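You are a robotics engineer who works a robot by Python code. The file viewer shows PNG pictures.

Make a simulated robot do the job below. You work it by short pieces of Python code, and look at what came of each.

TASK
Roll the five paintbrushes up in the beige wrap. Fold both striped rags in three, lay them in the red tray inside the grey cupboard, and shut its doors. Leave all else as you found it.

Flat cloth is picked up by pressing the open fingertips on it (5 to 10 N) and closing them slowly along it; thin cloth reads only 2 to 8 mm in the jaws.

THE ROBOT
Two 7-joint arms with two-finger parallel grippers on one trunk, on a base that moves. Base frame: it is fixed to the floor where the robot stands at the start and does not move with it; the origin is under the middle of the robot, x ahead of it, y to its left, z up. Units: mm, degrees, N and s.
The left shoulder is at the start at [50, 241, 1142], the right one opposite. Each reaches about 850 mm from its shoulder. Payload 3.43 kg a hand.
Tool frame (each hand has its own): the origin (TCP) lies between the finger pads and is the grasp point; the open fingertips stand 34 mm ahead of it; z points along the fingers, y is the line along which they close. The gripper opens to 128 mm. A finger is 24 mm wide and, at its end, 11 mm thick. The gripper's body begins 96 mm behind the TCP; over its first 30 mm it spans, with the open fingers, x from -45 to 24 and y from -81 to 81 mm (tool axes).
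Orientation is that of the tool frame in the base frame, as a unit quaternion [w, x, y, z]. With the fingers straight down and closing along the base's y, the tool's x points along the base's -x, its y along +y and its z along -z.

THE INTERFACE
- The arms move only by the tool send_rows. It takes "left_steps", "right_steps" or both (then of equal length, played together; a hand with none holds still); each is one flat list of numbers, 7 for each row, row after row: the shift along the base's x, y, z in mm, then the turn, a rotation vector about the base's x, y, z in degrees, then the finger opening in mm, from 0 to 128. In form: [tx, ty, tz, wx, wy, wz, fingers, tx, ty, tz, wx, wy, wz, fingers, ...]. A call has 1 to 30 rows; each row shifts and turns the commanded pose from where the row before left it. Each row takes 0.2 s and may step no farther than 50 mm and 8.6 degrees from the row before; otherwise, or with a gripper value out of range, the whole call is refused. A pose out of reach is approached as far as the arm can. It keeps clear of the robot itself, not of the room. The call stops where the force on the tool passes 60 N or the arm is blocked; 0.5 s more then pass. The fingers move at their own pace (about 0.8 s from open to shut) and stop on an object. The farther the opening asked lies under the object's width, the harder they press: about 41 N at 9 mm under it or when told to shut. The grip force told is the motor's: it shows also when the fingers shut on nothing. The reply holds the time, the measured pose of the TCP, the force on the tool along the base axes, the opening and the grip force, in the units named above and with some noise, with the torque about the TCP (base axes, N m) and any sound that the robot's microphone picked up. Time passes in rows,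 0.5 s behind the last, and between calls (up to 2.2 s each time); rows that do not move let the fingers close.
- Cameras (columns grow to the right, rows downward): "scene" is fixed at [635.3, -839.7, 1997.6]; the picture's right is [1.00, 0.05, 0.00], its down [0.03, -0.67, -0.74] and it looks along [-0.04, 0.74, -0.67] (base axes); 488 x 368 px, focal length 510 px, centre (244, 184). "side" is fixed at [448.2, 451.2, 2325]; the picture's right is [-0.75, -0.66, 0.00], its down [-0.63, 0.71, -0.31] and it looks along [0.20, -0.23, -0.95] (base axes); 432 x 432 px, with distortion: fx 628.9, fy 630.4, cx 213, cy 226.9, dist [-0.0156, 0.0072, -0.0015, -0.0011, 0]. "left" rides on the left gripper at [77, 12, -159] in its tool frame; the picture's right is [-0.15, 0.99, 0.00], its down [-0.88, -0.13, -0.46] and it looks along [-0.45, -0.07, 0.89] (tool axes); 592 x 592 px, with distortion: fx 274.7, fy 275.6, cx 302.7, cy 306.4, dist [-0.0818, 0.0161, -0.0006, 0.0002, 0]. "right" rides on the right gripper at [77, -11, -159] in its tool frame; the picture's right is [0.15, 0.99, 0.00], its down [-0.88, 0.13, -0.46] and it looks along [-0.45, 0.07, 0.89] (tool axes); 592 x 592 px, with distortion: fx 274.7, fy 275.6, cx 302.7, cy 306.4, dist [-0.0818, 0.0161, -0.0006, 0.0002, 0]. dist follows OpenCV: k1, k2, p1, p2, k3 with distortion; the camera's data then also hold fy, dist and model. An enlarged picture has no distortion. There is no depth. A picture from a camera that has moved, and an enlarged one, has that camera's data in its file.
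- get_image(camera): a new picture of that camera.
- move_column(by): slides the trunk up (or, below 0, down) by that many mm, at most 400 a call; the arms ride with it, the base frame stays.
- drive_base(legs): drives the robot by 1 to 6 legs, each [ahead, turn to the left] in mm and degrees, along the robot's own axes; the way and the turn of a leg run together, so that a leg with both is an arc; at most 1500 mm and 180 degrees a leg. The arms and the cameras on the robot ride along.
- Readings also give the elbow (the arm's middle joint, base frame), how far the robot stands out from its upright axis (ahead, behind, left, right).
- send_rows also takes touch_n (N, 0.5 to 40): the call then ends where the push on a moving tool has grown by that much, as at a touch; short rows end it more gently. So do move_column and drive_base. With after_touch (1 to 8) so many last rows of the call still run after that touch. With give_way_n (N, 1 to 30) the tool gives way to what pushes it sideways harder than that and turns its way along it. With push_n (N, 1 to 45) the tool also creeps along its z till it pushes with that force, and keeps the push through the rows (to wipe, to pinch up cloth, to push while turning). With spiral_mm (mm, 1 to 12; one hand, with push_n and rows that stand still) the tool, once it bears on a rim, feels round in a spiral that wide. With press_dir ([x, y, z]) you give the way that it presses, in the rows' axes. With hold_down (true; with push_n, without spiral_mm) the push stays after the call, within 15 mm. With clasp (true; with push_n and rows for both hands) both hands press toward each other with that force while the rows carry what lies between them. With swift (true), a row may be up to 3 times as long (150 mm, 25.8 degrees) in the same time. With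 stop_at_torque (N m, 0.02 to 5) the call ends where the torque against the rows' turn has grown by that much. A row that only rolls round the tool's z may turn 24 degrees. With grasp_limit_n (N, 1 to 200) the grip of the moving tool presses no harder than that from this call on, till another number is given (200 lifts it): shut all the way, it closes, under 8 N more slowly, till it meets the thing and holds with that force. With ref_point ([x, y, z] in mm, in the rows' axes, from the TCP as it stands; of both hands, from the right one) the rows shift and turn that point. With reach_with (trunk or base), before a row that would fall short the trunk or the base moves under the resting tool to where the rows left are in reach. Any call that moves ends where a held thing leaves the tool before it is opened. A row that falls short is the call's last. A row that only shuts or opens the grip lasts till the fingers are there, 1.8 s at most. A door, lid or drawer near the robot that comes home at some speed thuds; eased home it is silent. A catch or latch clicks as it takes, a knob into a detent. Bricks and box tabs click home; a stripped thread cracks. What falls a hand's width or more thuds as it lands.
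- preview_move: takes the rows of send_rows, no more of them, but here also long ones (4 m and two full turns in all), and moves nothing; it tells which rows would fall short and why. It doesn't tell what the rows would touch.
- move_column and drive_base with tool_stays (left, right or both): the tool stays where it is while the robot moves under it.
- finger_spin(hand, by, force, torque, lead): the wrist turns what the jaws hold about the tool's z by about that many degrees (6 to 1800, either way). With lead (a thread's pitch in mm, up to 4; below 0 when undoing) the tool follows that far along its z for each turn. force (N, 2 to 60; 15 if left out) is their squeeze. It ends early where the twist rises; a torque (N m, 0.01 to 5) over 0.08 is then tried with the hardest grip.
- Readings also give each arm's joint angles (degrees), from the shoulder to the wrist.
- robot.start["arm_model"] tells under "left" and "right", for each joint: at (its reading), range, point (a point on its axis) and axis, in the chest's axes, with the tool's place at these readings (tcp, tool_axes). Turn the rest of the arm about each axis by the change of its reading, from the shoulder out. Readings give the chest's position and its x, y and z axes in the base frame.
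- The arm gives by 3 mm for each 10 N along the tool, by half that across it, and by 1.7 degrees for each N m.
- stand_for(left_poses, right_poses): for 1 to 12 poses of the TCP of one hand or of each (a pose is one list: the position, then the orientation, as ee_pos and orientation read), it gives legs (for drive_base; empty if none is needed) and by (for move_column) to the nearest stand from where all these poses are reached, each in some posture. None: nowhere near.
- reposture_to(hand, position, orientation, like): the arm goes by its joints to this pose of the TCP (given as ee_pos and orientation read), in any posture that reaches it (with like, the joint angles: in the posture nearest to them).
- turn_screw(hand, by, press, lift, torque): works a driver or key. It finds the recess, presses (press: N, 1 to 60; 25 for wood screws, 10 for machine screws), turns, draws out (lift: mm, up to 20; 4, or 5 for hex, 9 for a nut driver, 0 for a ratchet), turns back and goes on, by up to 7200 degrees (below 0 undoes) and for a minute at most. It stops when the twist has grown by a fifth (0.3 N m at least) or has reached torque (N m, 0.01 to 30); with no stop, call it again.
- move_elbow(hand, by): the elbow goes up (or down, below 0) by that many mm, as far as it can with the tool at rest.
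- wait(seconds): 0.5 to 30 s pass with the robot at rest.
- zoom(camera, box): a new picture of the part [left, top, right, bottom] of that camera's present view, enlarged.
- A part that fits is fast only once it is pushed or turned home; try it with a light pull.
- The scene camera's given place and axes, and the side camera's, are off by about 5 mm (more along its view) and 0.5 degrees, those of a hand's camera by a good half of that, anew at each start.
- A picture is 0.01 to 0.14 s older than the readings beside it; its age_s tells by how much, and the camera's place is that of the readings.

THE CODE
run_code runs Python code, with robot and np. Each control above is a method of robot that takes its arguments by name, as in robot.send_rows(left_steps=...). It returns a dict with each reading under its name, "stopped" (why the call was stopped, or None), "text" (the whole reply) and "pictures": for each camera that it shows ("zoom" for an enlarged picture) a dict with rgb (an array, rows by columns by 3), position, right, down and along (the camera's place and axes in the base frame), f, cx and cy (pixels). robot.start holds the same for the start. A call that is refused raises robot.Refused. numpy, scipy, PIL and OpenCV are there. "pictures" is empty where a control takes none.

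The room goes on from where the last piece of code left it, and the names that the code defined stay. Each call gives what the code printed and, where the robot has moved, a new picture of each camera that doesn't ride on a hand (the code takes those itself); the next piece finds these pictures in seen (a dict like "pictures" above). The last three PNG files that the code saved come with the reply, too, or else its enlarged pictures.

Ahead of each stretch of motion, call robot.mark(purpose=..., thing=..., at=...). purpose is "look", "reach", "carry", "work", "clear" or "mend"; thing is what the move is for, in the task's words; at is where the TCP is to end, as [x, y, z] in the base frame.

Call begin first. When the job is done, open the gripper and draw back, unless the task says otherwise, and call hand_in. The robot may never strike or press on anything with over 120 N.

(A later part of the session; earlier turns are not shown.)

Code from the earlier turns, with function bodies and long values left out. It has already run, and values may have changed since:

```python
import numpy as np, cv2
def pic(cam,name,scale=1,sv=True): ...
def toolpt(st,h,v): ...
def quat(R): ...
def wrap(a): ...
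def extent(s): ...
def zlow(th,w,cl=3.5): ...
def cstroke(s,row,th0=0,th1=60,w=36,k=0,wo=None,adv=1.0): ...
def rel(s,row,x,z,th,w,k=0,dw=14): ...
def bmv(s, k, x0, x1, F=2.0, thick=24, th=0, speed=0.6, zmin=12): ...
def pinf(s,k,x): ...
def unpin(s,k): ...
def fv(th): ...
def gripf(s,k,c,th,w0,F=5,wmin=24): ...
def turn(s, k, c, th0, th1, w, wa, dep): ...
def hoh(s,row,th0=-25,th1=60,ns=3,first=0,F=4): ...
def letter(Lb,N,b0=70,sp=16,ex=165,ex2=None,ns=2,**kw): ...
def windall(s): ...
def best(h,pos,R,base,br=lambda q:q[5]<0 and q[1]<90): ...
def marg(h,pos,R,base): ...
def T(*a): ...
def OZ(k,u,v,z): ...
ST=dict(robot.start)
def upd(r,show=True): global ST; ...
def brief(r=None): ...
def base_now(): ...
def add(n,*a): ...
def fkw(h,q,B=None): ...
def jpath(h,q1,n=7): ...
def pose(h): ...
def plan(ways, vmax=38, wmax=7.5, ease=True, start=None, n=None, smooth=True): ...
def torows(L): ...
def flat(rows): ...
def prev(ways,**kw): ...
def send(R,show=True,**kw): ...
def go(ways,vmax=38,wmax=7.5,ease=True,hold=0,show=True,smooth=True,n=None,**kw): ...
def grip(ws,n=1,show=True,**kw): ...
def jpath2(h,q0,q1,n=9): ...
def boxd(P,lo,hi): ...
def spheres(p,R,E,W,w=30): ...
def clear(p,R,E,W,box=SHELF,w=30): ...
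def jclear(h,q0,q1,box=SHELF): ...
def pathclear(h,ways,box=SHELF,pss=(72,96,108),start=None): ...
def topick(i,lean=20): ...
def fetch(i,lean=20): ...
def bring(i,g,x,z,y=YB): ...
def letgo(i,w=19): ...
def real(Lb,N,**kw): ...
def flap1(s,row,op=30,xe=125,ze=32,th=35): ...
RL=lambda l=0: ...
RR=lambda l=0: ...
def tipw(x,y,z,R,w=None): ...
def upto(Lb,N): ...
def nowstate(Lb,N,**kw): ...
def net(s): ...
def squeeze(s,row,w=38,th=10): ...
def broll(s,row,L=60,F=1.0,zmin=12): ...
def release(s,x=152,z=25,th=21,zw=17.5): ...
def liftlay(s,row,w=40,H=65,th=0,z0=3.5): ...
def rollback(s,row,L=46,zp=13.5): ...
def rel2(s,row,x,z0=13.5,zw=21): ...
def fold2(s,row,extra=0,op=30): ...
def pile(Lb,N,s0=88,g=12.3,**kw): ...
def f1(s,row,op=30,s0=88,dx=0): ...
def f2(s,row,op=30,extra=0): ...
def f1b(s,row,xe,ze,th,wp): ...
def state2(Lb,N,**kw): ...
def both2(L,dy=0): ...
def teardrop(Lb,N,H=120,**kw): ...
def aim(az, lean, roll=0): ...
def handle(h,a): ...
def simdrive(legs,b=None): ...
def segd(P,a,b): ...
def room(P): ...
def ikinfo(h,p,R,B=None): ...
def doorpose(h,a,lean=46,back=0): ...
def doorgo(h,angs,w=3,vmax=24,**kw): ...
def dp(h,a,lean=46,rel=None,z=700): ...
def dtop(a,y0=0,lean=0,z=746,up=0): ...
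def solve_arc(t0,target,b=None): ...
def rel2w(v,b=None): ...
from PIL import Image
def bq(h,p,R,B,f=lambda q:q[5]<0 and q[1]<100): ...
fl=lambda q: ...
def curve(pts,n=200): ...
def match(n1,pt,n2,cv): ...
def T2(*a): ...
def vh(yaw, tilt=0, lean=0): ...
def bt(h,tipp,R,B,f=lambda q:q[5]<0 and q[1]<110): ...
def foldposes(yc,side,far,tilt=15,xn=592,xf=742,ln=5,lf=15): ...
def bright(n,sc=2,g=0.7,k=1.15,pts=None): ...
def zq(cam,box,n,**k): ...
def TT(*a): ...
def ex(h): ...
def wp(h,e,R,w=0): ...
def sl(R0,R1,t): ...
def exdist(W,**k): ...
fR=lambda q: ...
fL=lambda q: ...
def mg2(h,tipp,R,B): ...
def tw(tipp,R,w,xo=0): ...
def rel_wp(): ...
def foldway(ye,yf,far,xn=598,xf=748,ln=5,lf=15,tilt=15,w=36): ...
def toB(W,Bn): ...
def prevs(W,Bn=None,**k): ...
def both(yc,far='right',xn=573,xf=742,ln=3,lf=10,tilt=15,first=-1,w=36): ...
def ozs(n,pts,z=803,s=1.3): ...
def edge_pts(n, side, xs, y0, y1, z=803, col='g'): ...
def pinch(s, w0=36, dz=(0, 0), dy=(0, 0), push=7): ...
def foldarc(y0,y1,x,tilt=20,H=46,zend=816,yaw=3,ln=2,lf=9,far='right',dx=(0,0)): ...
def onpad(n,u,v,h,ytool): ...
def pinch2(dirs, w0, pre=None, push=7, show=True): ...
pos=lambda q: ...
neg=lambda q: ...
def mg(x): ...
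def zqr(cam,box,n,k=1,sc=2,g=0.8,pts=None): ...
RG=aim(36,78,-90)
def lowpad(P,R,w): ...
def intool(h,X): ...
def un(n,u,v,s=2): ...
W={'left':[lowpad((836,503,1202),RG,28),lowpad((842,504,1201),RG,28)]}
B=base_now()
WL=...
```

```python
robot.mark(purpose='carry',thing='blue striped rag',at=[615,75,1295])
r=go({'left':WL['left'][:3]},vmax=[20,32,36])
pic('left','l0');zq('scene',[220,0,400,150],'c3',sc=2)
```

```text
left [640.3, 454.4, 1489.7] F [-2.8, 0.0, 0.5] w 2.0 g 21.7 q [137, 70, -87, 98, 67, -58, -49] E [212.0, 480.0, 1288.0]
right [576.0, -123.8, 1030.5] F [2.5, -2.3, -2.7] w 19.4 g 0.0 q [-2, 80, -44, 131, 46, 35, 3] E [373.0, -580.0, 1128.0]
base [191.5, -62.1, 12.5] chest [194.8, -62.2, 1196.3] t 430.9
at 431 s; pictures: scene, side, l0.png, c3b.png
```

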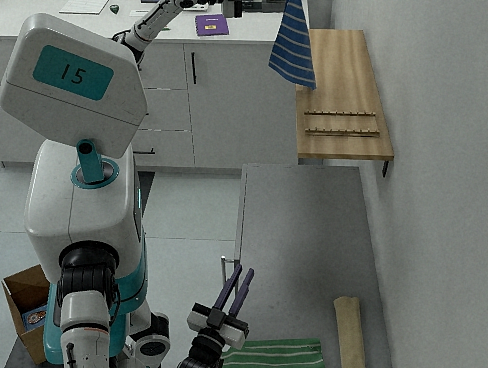

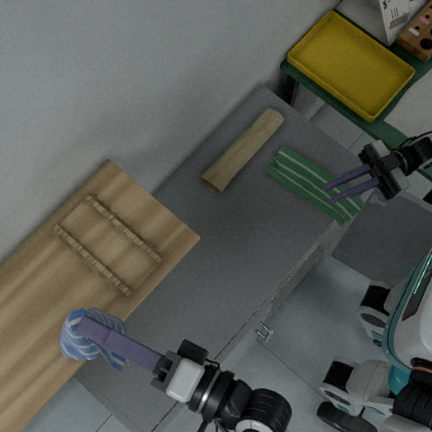

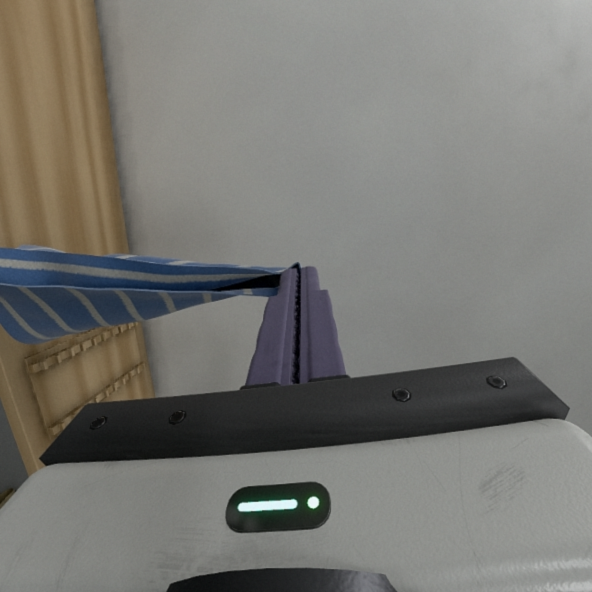

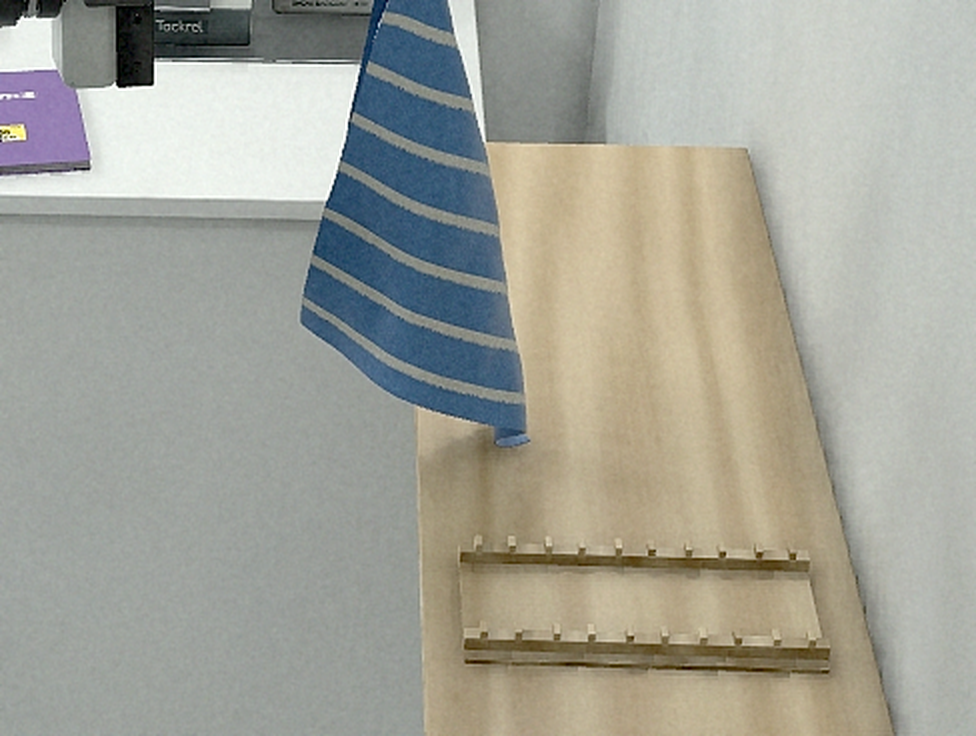

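```python
W={'left':[((590,405,1488),aim(2,87,-74),0)]+WL['left'][3:]}
t=prevs(W);print(t)
if 'every row' in t:
    r=go(W,vmax=34,wmax=7,hold=4)
    pic('right','r0');zq('scene',[200,90,360,300],'c3',sc=2);zq('side',[200,160,340,300],'s3',sc=2)
```

```text
preview 15 rows: every row is in reach
left [615.5, 75.9, 1295.6] F [-2.2, 0.7, -0.6] w 2.0 g 21.8 q [114, 60, -87, 117, 132, -31, -20] E [287.0, 471.0, 1267.0]
right [575.9, -123.7, 1030.5] F [1.6, -1.9, -2.3] w 19.4 g 0.0 q [-2, 80, -44, 131, 46, 35, 3] E [373.0, -580.0, 1128.0]
base [191.5, -62.1, 12.5] chest [194.8, -62.1, 1196.0] t 437.9
at 439 s; pictures: scene, side, r0.png, c3b.png, s3b.png
```

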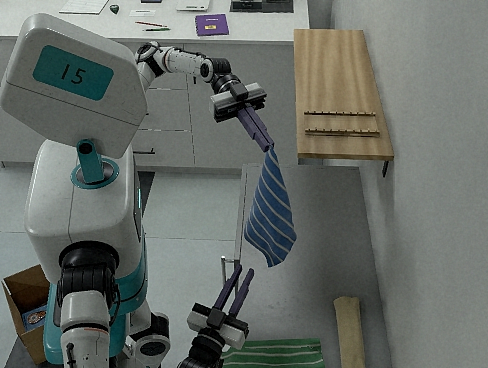

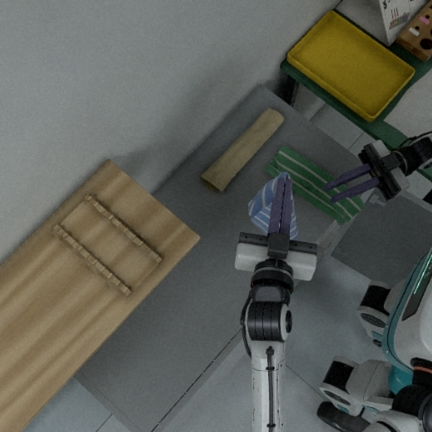

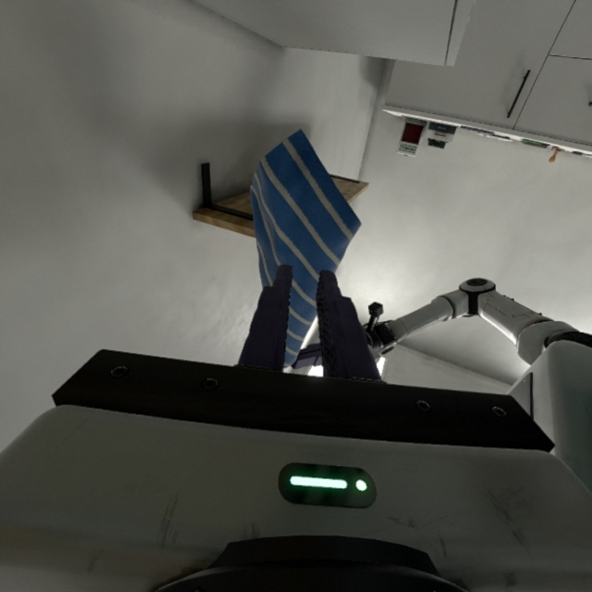

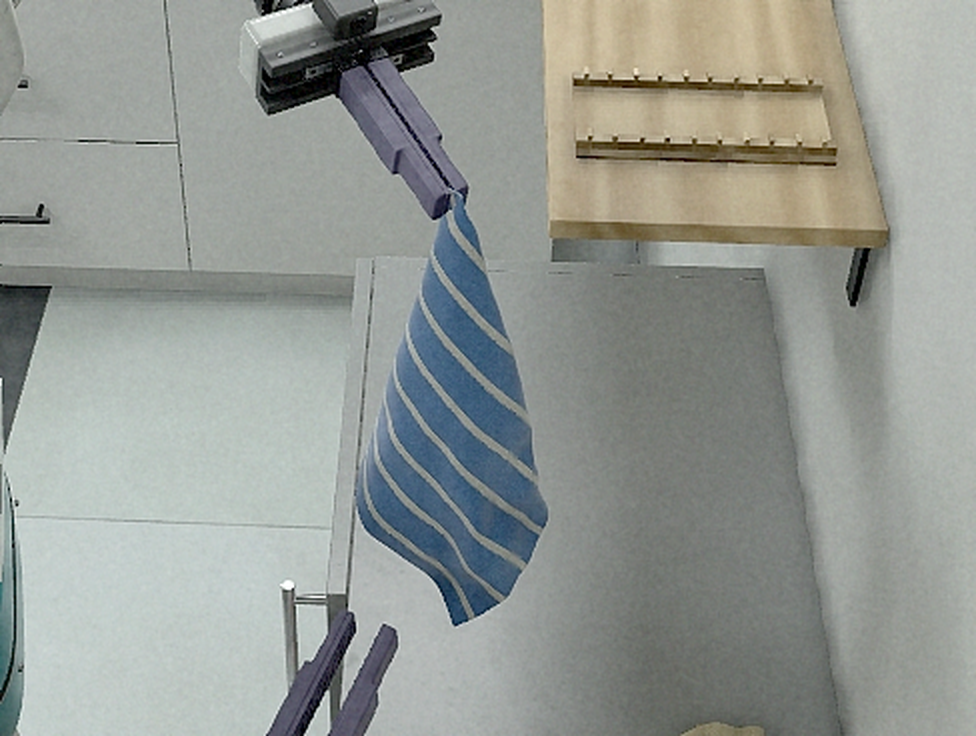

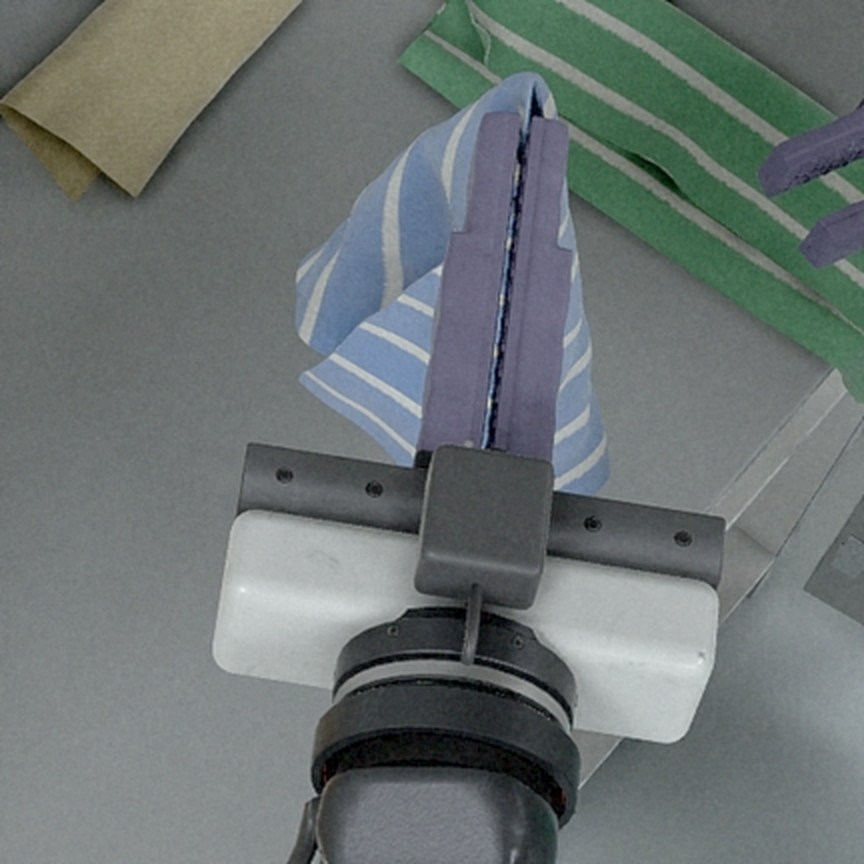

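```python
def zq2(cam,box,n,k=2,sc=1.5,g=0.55):
    zq(cam,box,n,sc=sc,g=g)
    Image.open(n+'b.png').rotate(90*k,expand=True).save(n+'b.png')
zq('right',[180,110,440,370],'r1',sc=1.5,g=0.55)
pic('left','l0');
zq('scene',[235,200,315,280],'c4',sc=2)
```

```text
at 442 s; pictures: r1b.png, l0.png, c4b.png
```

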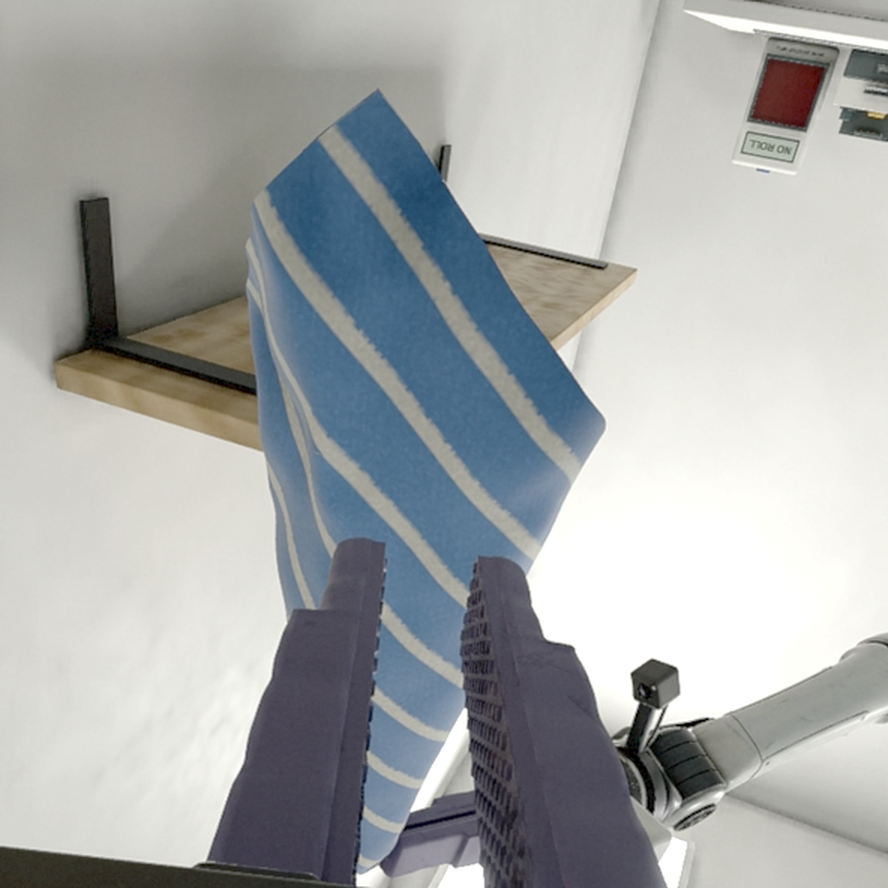

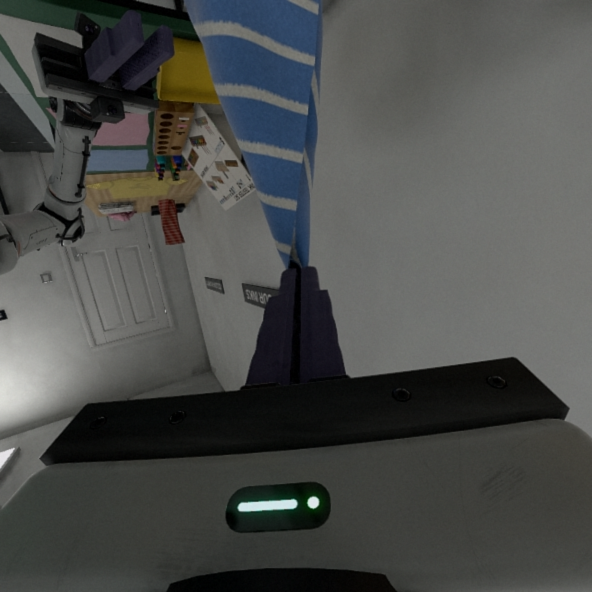

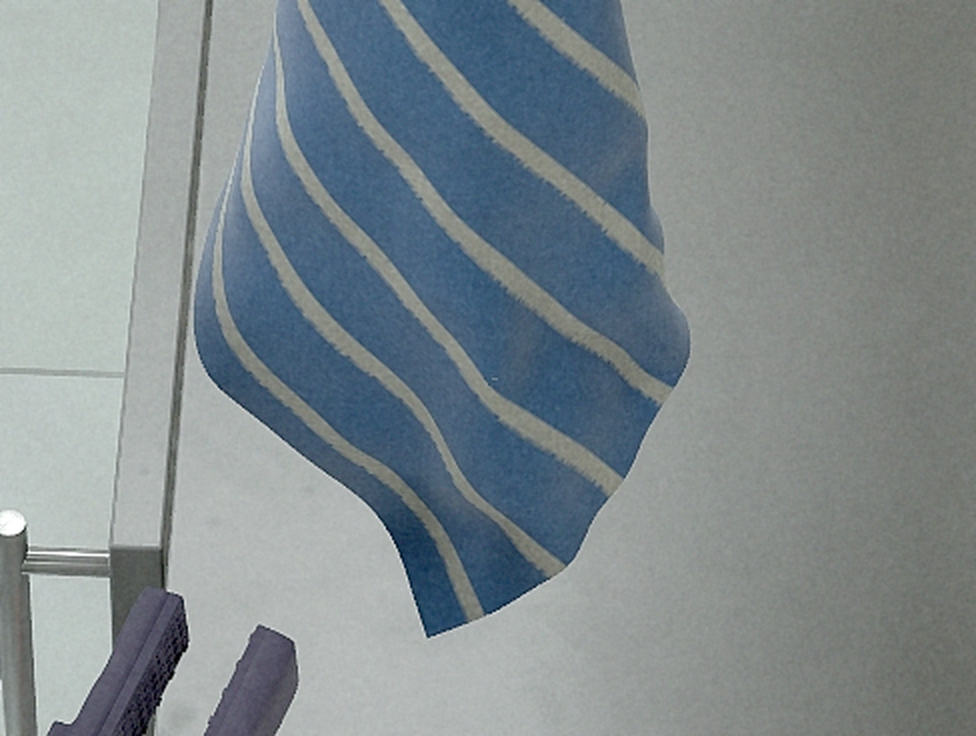

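```python
print(TT(('r1',378,90,1.5),('c4',428,636,2)), toolpt(ST,'left',(0,0,34)))
g0=toolpt(ST,'left',(0,0,30))
for z in [1020,1040,1060]:
    X=OZ('s3',150,190,z);print(X,np.linalg.norm(X-g0).round(),OZ('s3',207,232,z-15))
B=base_now(); anyq=lambda q:q[1]<115
for az in (-105,-120,-130):
    print(az,[bt('left',p_,aim(az,72,8),B,neg) for p_ in [(520,10,1290),(490,10,1290)]])
for az in (110,125,140):
    print(az,[bt('right',p_,aim(az,113),B,anyq) for p_ in [(555,-30,1040),(525,-30,1040)]])
W={'left':[tw((575,35,1290),aim(-90,73,4),0),tw((505,15,1292),aim(-122,70,8),0)],'right':[((600,-150,1005),aim(95,105),18),((612,-145,990),aim(120,110),18)]}
print(prevs(W))
```

```text
(array([642.1, -23. , 946.8]), [1.5, 1.5]) [ 633.    47.9 1287.5]
[ 680.2   68.4 1020. ] 273.0 [ 631.6   61.  1005. ]
[ 676.6   74.3 1040. ] 254.0 [ 628.8   66.9 1025. ]
[ 673.    80.2 1060. ] 234.0 [ 626.    72.9 1045. ]
-105 [(26, [76, 27, -32, 95, 134, -88, -26], [430, 372, 1144]), (28, [74, 30, -30, 102, 135, -86, -23], [419, 383, 1137])]
-120 [(16, [83, 21, -42, 79, 144, -99, -40], [453, 346, 1175]), (18, [81, 24, -40, 88, 145, -95, -36], [443, 360, 1165])]
-130 [(9, [91, 19, -55, 68, 155, -105, -52], [462, 330, 1214]), (11, [86, 20, -48, 78, 152, -102, -45], [457, 340, 1190])]
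110 [(47, [27, 49, -53, 97, -8, 67, 65], [446, -481, 1008]), (41, [4, 32, -20, 103, -36, 73, 87], [362, -433, 931])]
125 [(32, [49, 44, -78, 82, 1, 83, 65], [514, -444, 1045]), (36, [47, 47, -77, 90, 0, 79, 63], [502, -459, 1044])]
140 [(15, [57, 33, -83, 67, -1, 99, 71], [548, -385, 1049]), (20, [55, 37, -83, 76, -2, 94, 70], [538, -405, 1047])]
preview 10 rows: every row is in reach
at 442 s; pictures: scene, side
```

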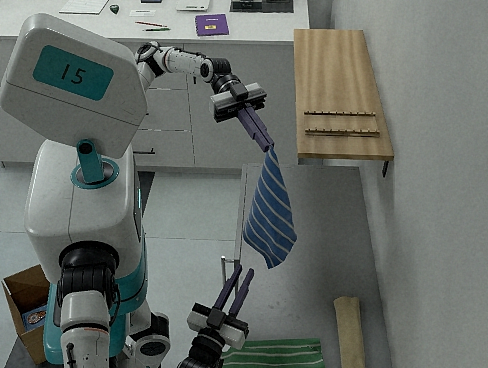

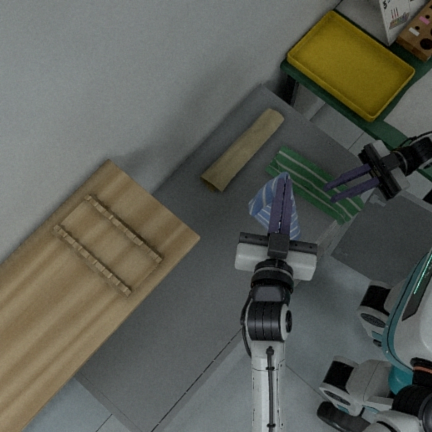

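```python
robot.mark(purpose='reach',thing='blue striped rag',at=[612,-145,990])
r=go(W,vmax=24,wmax=6,hold=4)
r=robot.wait(seconds=1.0);upd(r,False)
zq('right',[170,110,450,390],'r1',sc=1.5,g=0.55);zq('scene',[170,130,330,310],'c3',sc=2);zq('side',[250,150,390,290],'s3',sc=2)
```

```text
left [521.6, 42.0, 1303.4] F [-2.0, 1.9, -1.5] w 2.0 g 21.3 q [88, 25, -49, 81, 150, -97, -43] E [445.0, 363.0, 1199.0]
right [611.8, -145.4, 990.3] F [0.0, -2.9, -1.6] w 19.4 g 0.0 q [38, 49, -61, 72, -8, 95, 68] E [482.0, -472.0, 1030.0]
base [191.5, -62.1, 12.5] chest [194.8, -62.1, 1196.2] t 445.3
at 448 s; pictures: scene, side, r1b.png, c3b.png, s3b.png
```

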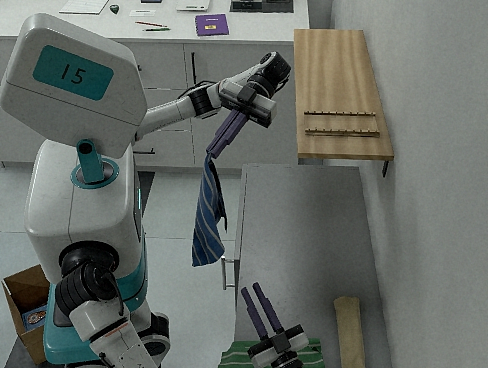

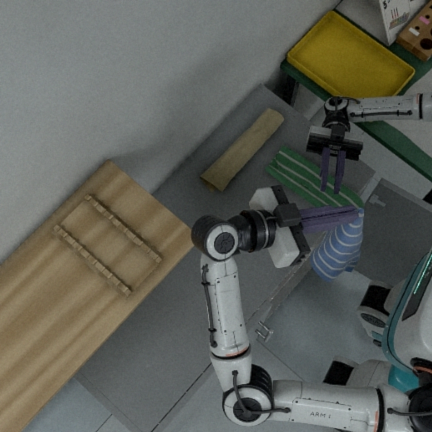

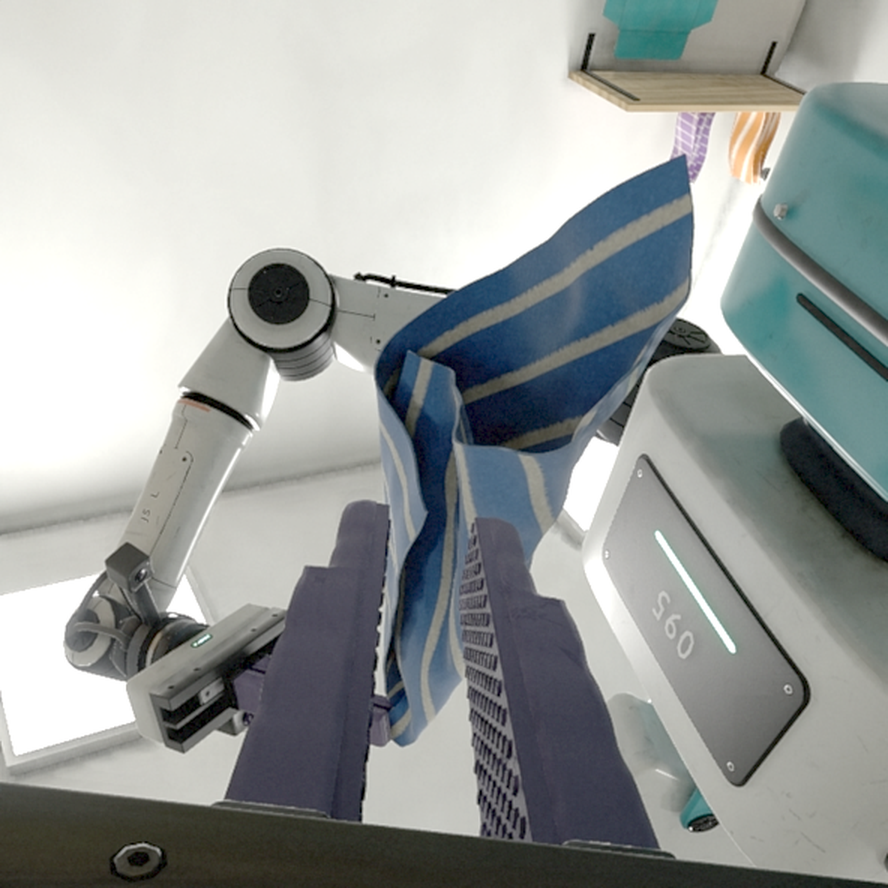

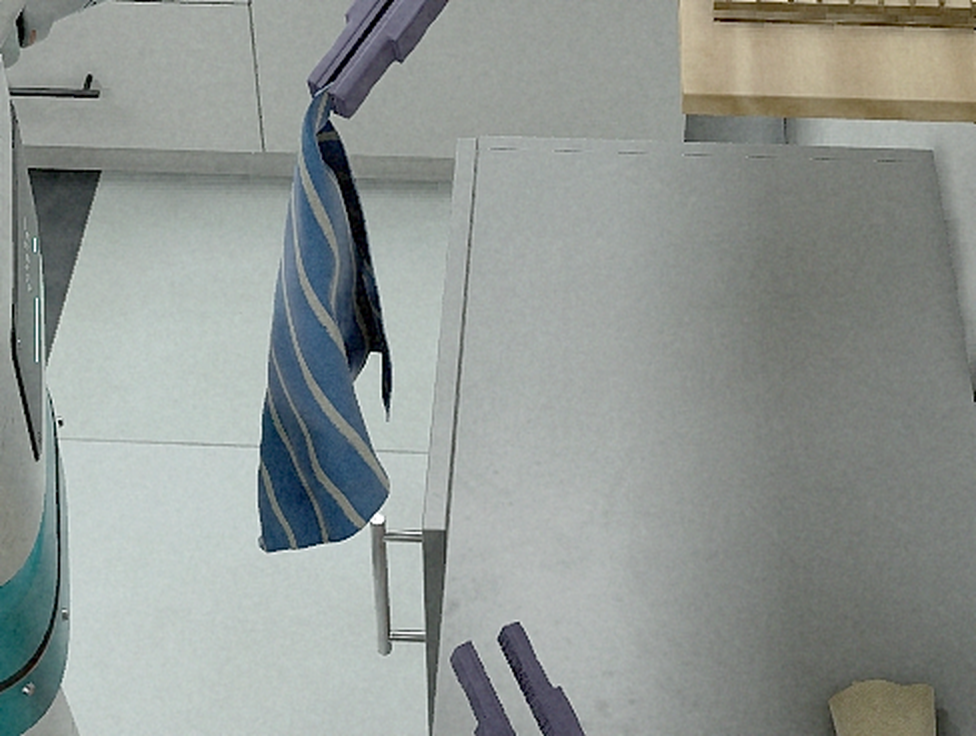

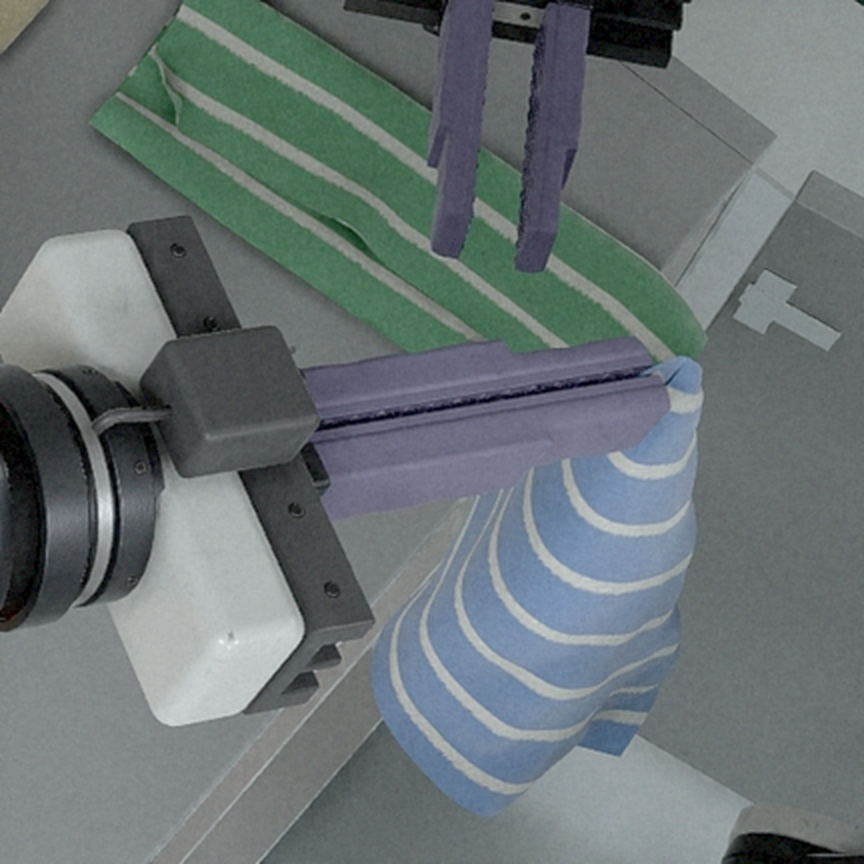

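```python
zq('right',[265,195,365,295],'r2',sc=1.5,g=0.55);zq('scene',[200,190,245,250],'c4',sc=2,g=0.55)
X,e=TT(('r1',427,513,1.5),('c3',388,420,2));print(X,e,intool('right',X))
X2,e=TT(('r1',407,351,1.5),('c3',372,352,2));print('inner corner?',X2,e)
X3,e=TT(('r1',457,443,1.5),('c3',388,490,2));print('inner fold',X3,e)
print(toolpt(ST,'left',(0,0,34)))
```

```text
[ 533.9  -21.7 1080.1] [0.0, 0.0] [-34.5   5.8 168.1]
inner corner? [ 512.7   56.5 1053.2] [3.9, 3.9]
inner fold [ 534.9  -36.6 1035. ] [1.3, 1.3]
[ 504.7   15.1 1291.6]
at 449 s; pictures: r2b.png, c4b.png
```

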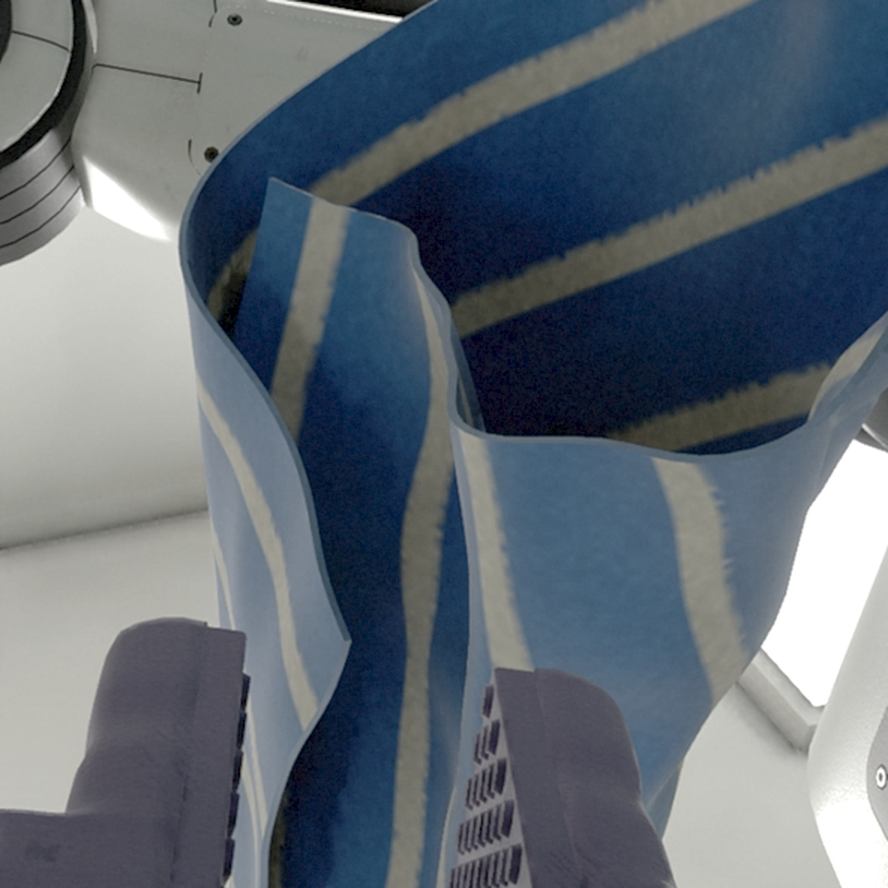

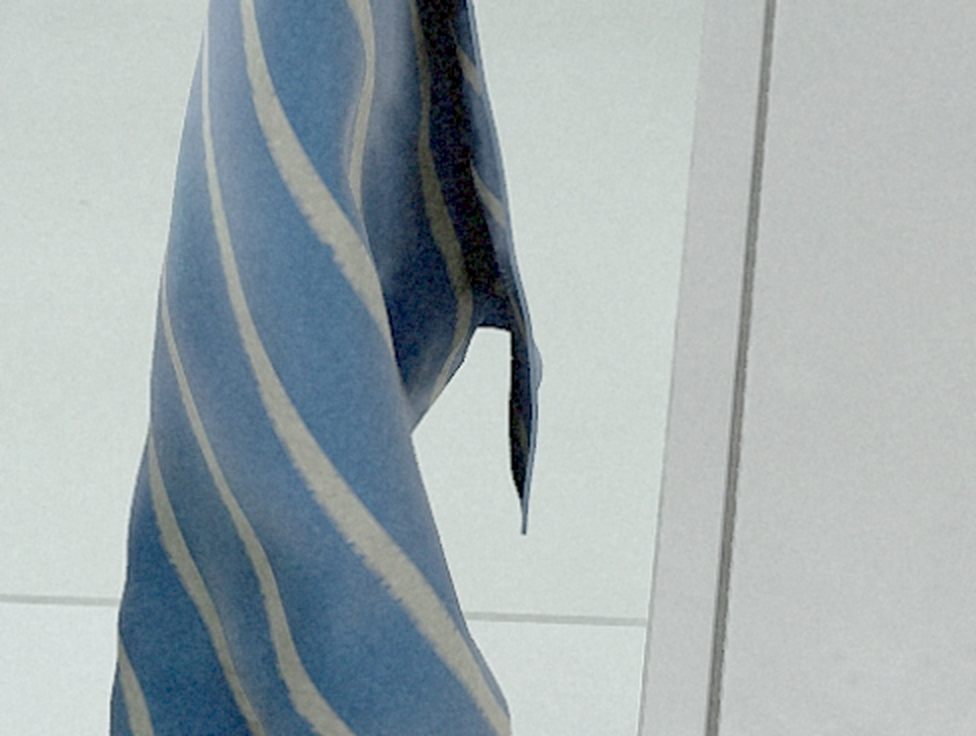

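```python
X,e=TT(('r2',348,642,1.5),('c4',524,534,2));print('corner',X,e)
C2=X
cvf=[(u/2,v/2) for u,v in [(524,534),(531,460),(535,400),(525,335),(500,260),(475,190),(465,100)]]
for p_ in [(325,695),(305,738),(285,785),(272,850)]:
    print('free',p_,match('r2',(p_[0]/1.5,p_[1]/1.5),'c4',cvf))
cvb=[(u/2,v/2) for u,v in [(524,534),(512,470),(511,400),(512,335)]]
for p_ in [(325,570),(310,490),(290,435),(260,385),(215,320)]:
    print('bottom',p_,match('r2',(p_[0]/1.5,p_[1]/1.5),'c4',cvb))
cvr=[(u/2,v/2) for u,v in [(510,720),(465,610),(440,520),(412,430),(385,320),(360,220)]]
for p_ in [(452,430),(462,520),(470,620),(462,720),(450,830)]:
    print('ridge',p_,match('r2',(p_[0]/1.5,p_[1]/1.5),'c4',cvr))
print('stripe end',TT(('r2',312,722,1.5),('c4',531,470,2)))
```

```text
corner [ 534.3  -21.5 1077.5] [0.8, 0.8]
free (325, 695) (array([ 534.8,  -17.3, 1090.8]), 0.0, array([265., 235.]))
free (305, 738) (array([ 535.6,  -15.3, 1100.5]), 0.1, array([267., 215.]))
free (285, 785) (array([ 534.8,  -10.6, 1114.4]), 0.0, array([265., 182.]))
free (272, 850) (array([ 523.2,    8.5, 1149.6]), 0.0, array([236.,  82.]))
bottom (325, 570) (array([ 529.6,   -3.6, 1079.4]), 0.0, array([256., 229.]))
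bottom (310, 490) (array([ 528.5,    5.6, 1071.8]), 0.0, array([256., 225.]))
bottom (290, 435) (array([ 527.5,   15.2, 1068.8]), 0.0, array([256., 212.]))
bottom (260, 385) (array([ 526.4,   28. , 1068.6]), 0.0, array([256., 189.]))
bottom (215, 320) (array([ 526.1,   42.9, 1066.4]), 1.0, array([256., 168.]))
ridge (452, 430) (array([ 518.6,  -12.7, 1051. ]), 0.0, array([229., 292.]))
ridge (462, 520) (array([ 519.7,  -20.8, 1060.2]), 0.0, array([229., 292.]))
ridge (470, 620) (array([ 520.4,  -28.6, 1071.6]), 0.0, array([228., 288.]))
ridge (462, 720) (array([ 516.8,  -27.2, 1092.2]), 0.0, array([217., 250.]))
ridge (450, 830) (array([ 511.6,  -23.7, 1119.3]), 0.0, array([201., 195.]))
stripe end (array([ 536.2,  -19.2, 1093.8]), [1.1, 1.1])
at 449 s; pictures: none, as the robot has not moved
```

```python
R2=aim(110,92);d2=R2[:,2];n2=np.array([d2[1],-d2[0],0])
tip2=C2+17*d2+4.5*n2; tip2[2]=1085
W={'right':[tw(tip2-95*d2+[0,0,-14],aim(113,98),18),tw(tip2-47*d2,R2,18)]}
t=prevs(W);print(t,tip2)
if 'every row' in t:
    robot.mark(purpose='reach',thing='blue striped rag',at=np.round(tip2-34*d2).tolist())
    r=go(W,vmax=[26,18],wmax=6)
    zq('right',[255,215,365,325],'r3',sc=1.5,g=0.55);zq('scene',[200,195,260,255],'c5',sc=2,g=0.55);zq('side',[310,190,380,260],'s3',sc=2)
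```

```text
preview 5 rows: every row is in reach [ 532.7   -4.  1085. ]
left [521.7, 41.9, 1303.3] F [-2.1, 1.7, -0.9] w 2.0 g 21.5 q [88, 25, -49, 81, 150, -97, -43] E [445.0, 363.0, 1199.0]
right [560.8, -79.5, 1082.1] F [1.2, -4.4, -3.7] w 19.4 g 0.0 q [44, 67, -59, 114, -14, 55, 83] E [457.0, -536.0, 1104.0]
base [191.5, -62.1, 12.5] chest [194.8, -62.1, 1196.2] t 451.4
at 451 s; pictures: scene, side, r3b.png, c5b.png, s3b.png
```

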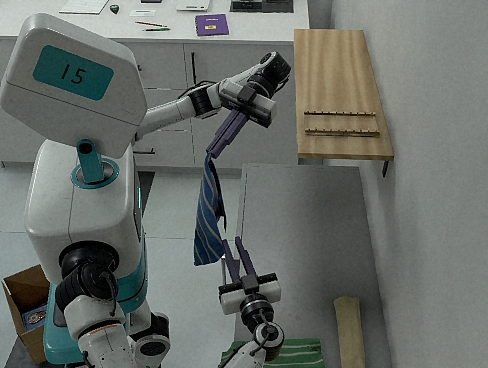

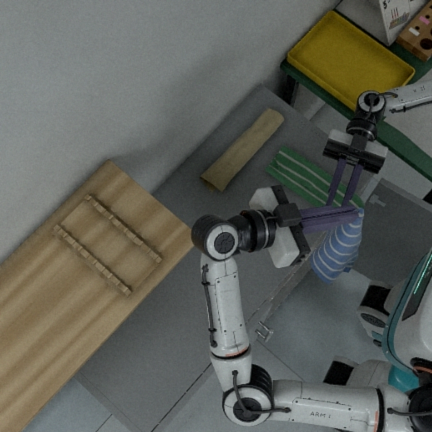

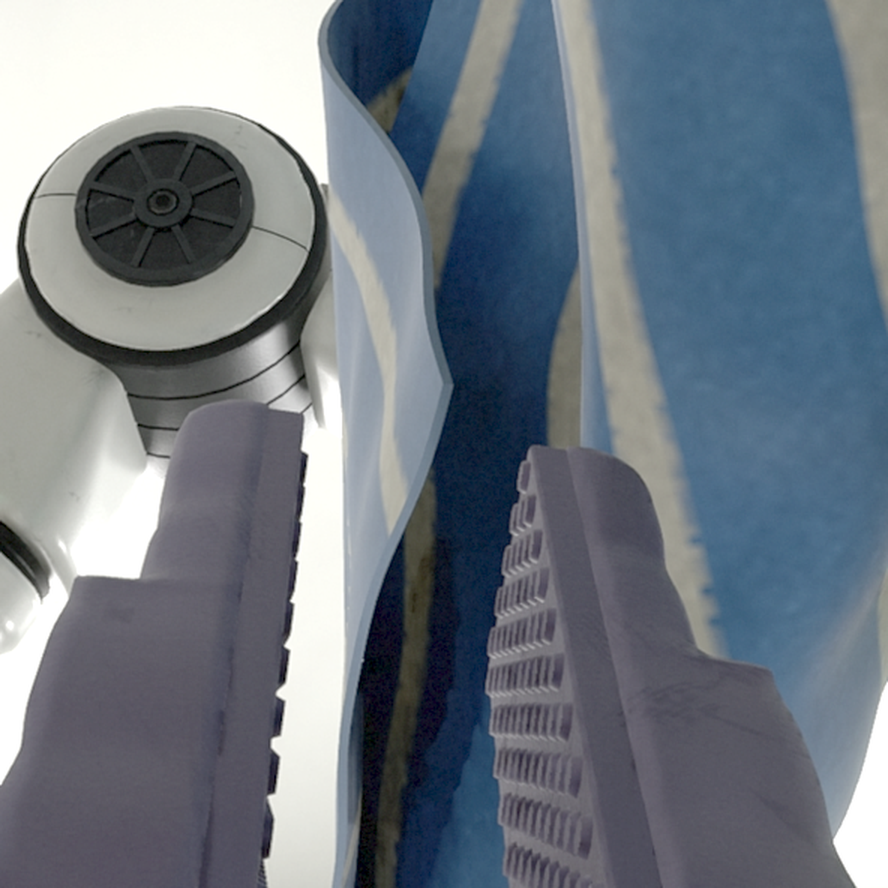

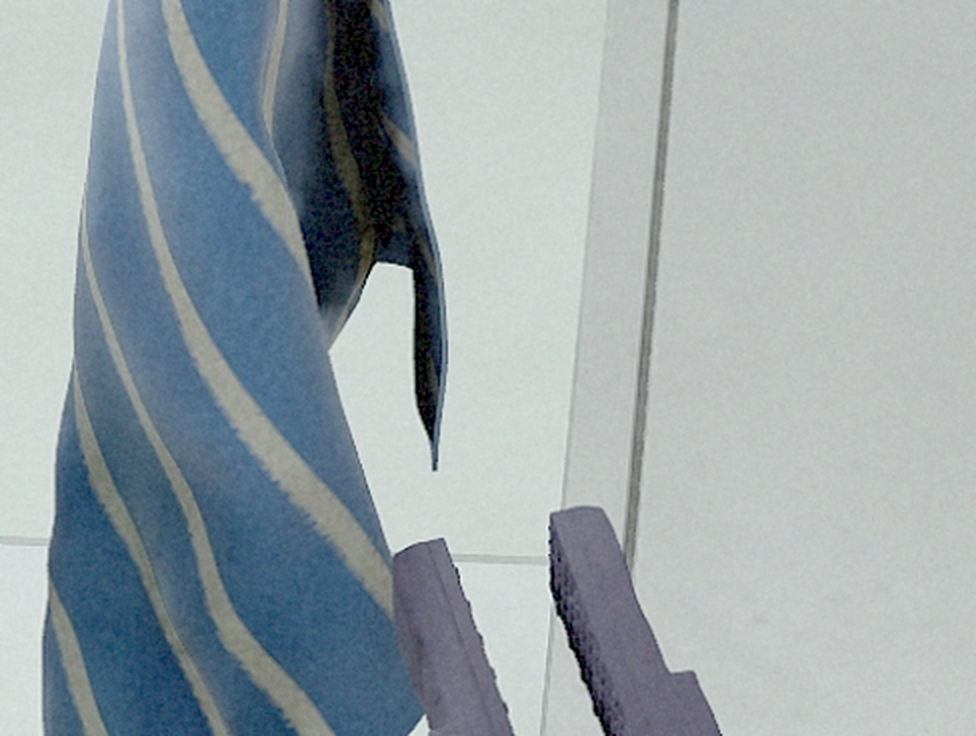

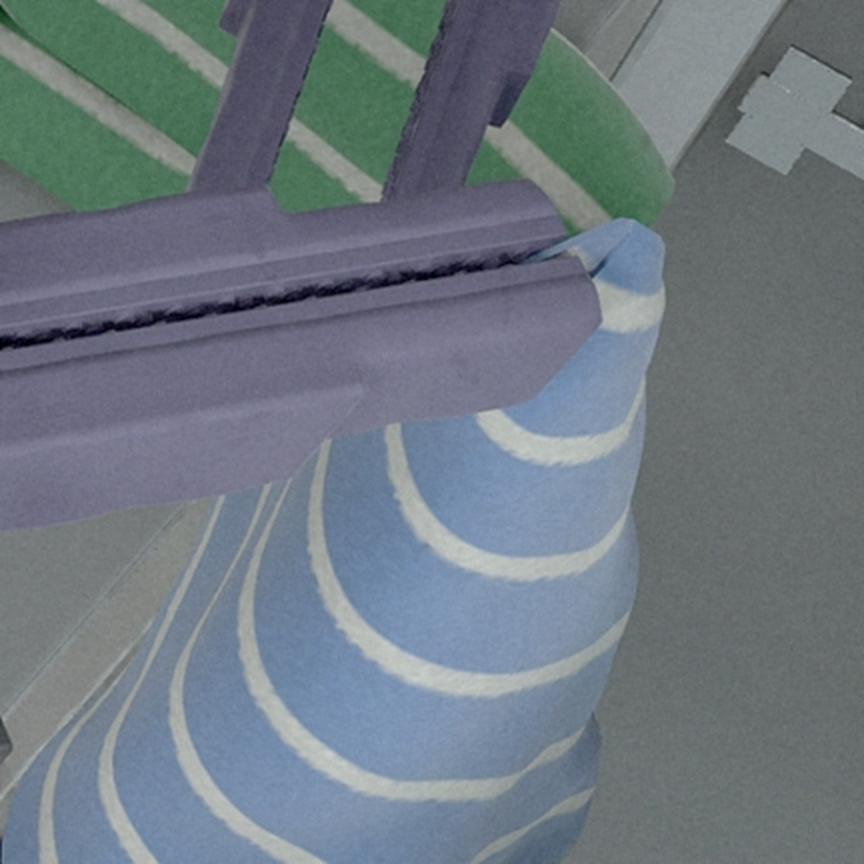

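```python
X,e=TT(('r3',453,383,1.5),('c5',435,470,2));print('corner',X,e,intool('right',X))
X_,e=TT(('r3',453,383,1.5),('r2',348,642,1.5));print('corner 2',X_,e,intool('right',X_))
cvf=[(u/2,v/2) for u,v in [(435,470),(442,400),(445,350),(438,270),(420,200),(400,100)]]
for p_ in [(428,470),(398,535),(372,600),(350,700)]:
    x=match('r3',(p_[0]/1.5,p_[1]/1.5),'c5',cvf);print('free',p_,x,intool('right',x[0]))
cvb=[(u/2,v/2) for u,v in [(435,470),(418,405),(415,340),(413,268)]]
for p_ in [(437,320),(428,230),(402,160),(365,115)]:
    x=match('r3',(p_[0]/1.5,p_[1]/1.5),'c5',cvb);print('bottom',p_,x,intool('right',x[0]))
cvr=[(u/2,v/2) for u,v in [(420,700),(392,560),(360,450),(330,350),(300,220)]]
for p_ in [(570,140),(582,300),(583,430)]:
    x=match('r3',(p_[0]/1.5,p_[1]/1.5),'c5',cvr);print('ridge',p_,x,intool('right',x[0]))
for a,b_ in [((528,447),(443,540)),((304,415),(553,513))]:
    X_,e=TT(('r3',*a,1.5),('c5',*b_,2));print('tip',X_,e,intool('right',X_))
```

```text
corner [ 534.4  -21.  1077.3] [0.3, 0.3] [ 7.1  4.7 63.8]
corner 2 [ 535.4  -22.  1077. ] [0.2, 0.2] [ 7.3  4.1 62.5]
free (428, 470) (array([ 535.1,  -19.1, 1087.9]), 0.0, array([220., 213.])) [-3.5  3.4 65.7]
free (398, 535) (array([ 535.8,  -15.2, 1097.4]), 0.0, array([222., 189.])) [-12.9   1.5  69.5]
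free (372, 600) (array([ 535.7,  -10.6, 1107.7]), 0.0, array([221., 163.])) [-23.    0.   74.2]
free (350, 700) (array([ 530.5,    3.8, 1128.9]), 0.0, array([210.,  98.])) [-43.6   0.1  90.2]
bottom (437, 320) (array([ 528.9,   -1. , 1077.5]), 0.0, array([209., 197.])) [ 7.6  3.  84.5]
bottom (428, 230) (array([ 527.7,    8.2, 1069.9]), 0.0, array([209., 192.])) [15.5  1.  93.2]
bottom (402, 160) (array([ 525.8,   23.8, 1066.2]), 0.0, array([208., 170.])) [ 19.7  -2.6 108.4]
bottom (365, 115) (array([ 523.6,   43.7, 1066. ]), 0.0, array([207., 135.])) [ 20.6  -7.4 127.8]
ridge (570, 140) (array([ 519. ,   -6.2, 1055.2]), 0.0, array([185., 243.])) [29.9 14.  82.2]
ridge (582, 300) (array([ 521.5,  -20.8, 1068.1]), 0.0, array([187., 249.])) [16.5 16.7 68.1]
ridge (583, 430) (array([ 521.1,  -25.7, 1080.6]), 0.0, array([183., 237.])) [ 3.8 18.8 64.1]
tip [ 535.8  -39.7 1076.8] [1.5, 1.5] [ 7.   9.8 45.7]
tip [ 556.4  -31.5 1076.9] [1.7, 1.7] [  6.8 -12.4  46.4]
at 451 s; pictures: none, as the robot has not moved
```

```python
p,R=pose('right')
r=go({'right':[(p+R@[1,-1.2,47],R,18)]},vmax=11)
zq('right',[255,215,365,325],'r3',sc=1.5,g=0.55);zq('scene',[200,195,260,255],'c5',sc=2,g=0.55)
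```

```text
left [521.6, 42.0, 1303.3] F [-2.1, 1.7, -0.8] w 2.0 g 21.2 q [88, 26, -49, 81, 150, -97, -43] E [445.0, 363.0, 1199.0]
right [545.1, -35.0, 1082.6] F [1.7, -3.4, -2.8] w 19.4 g 0.1 q [46, 61, -62, 117, -19, 47, 87] E [475.0, -516.0, 1088.0]
base [191.5, -62.1, 12.5] chest [194.8, -62.1, 1196.2] t 452.9
at 453 s; pictures: scene, side, r3b.png, c5b.png
```

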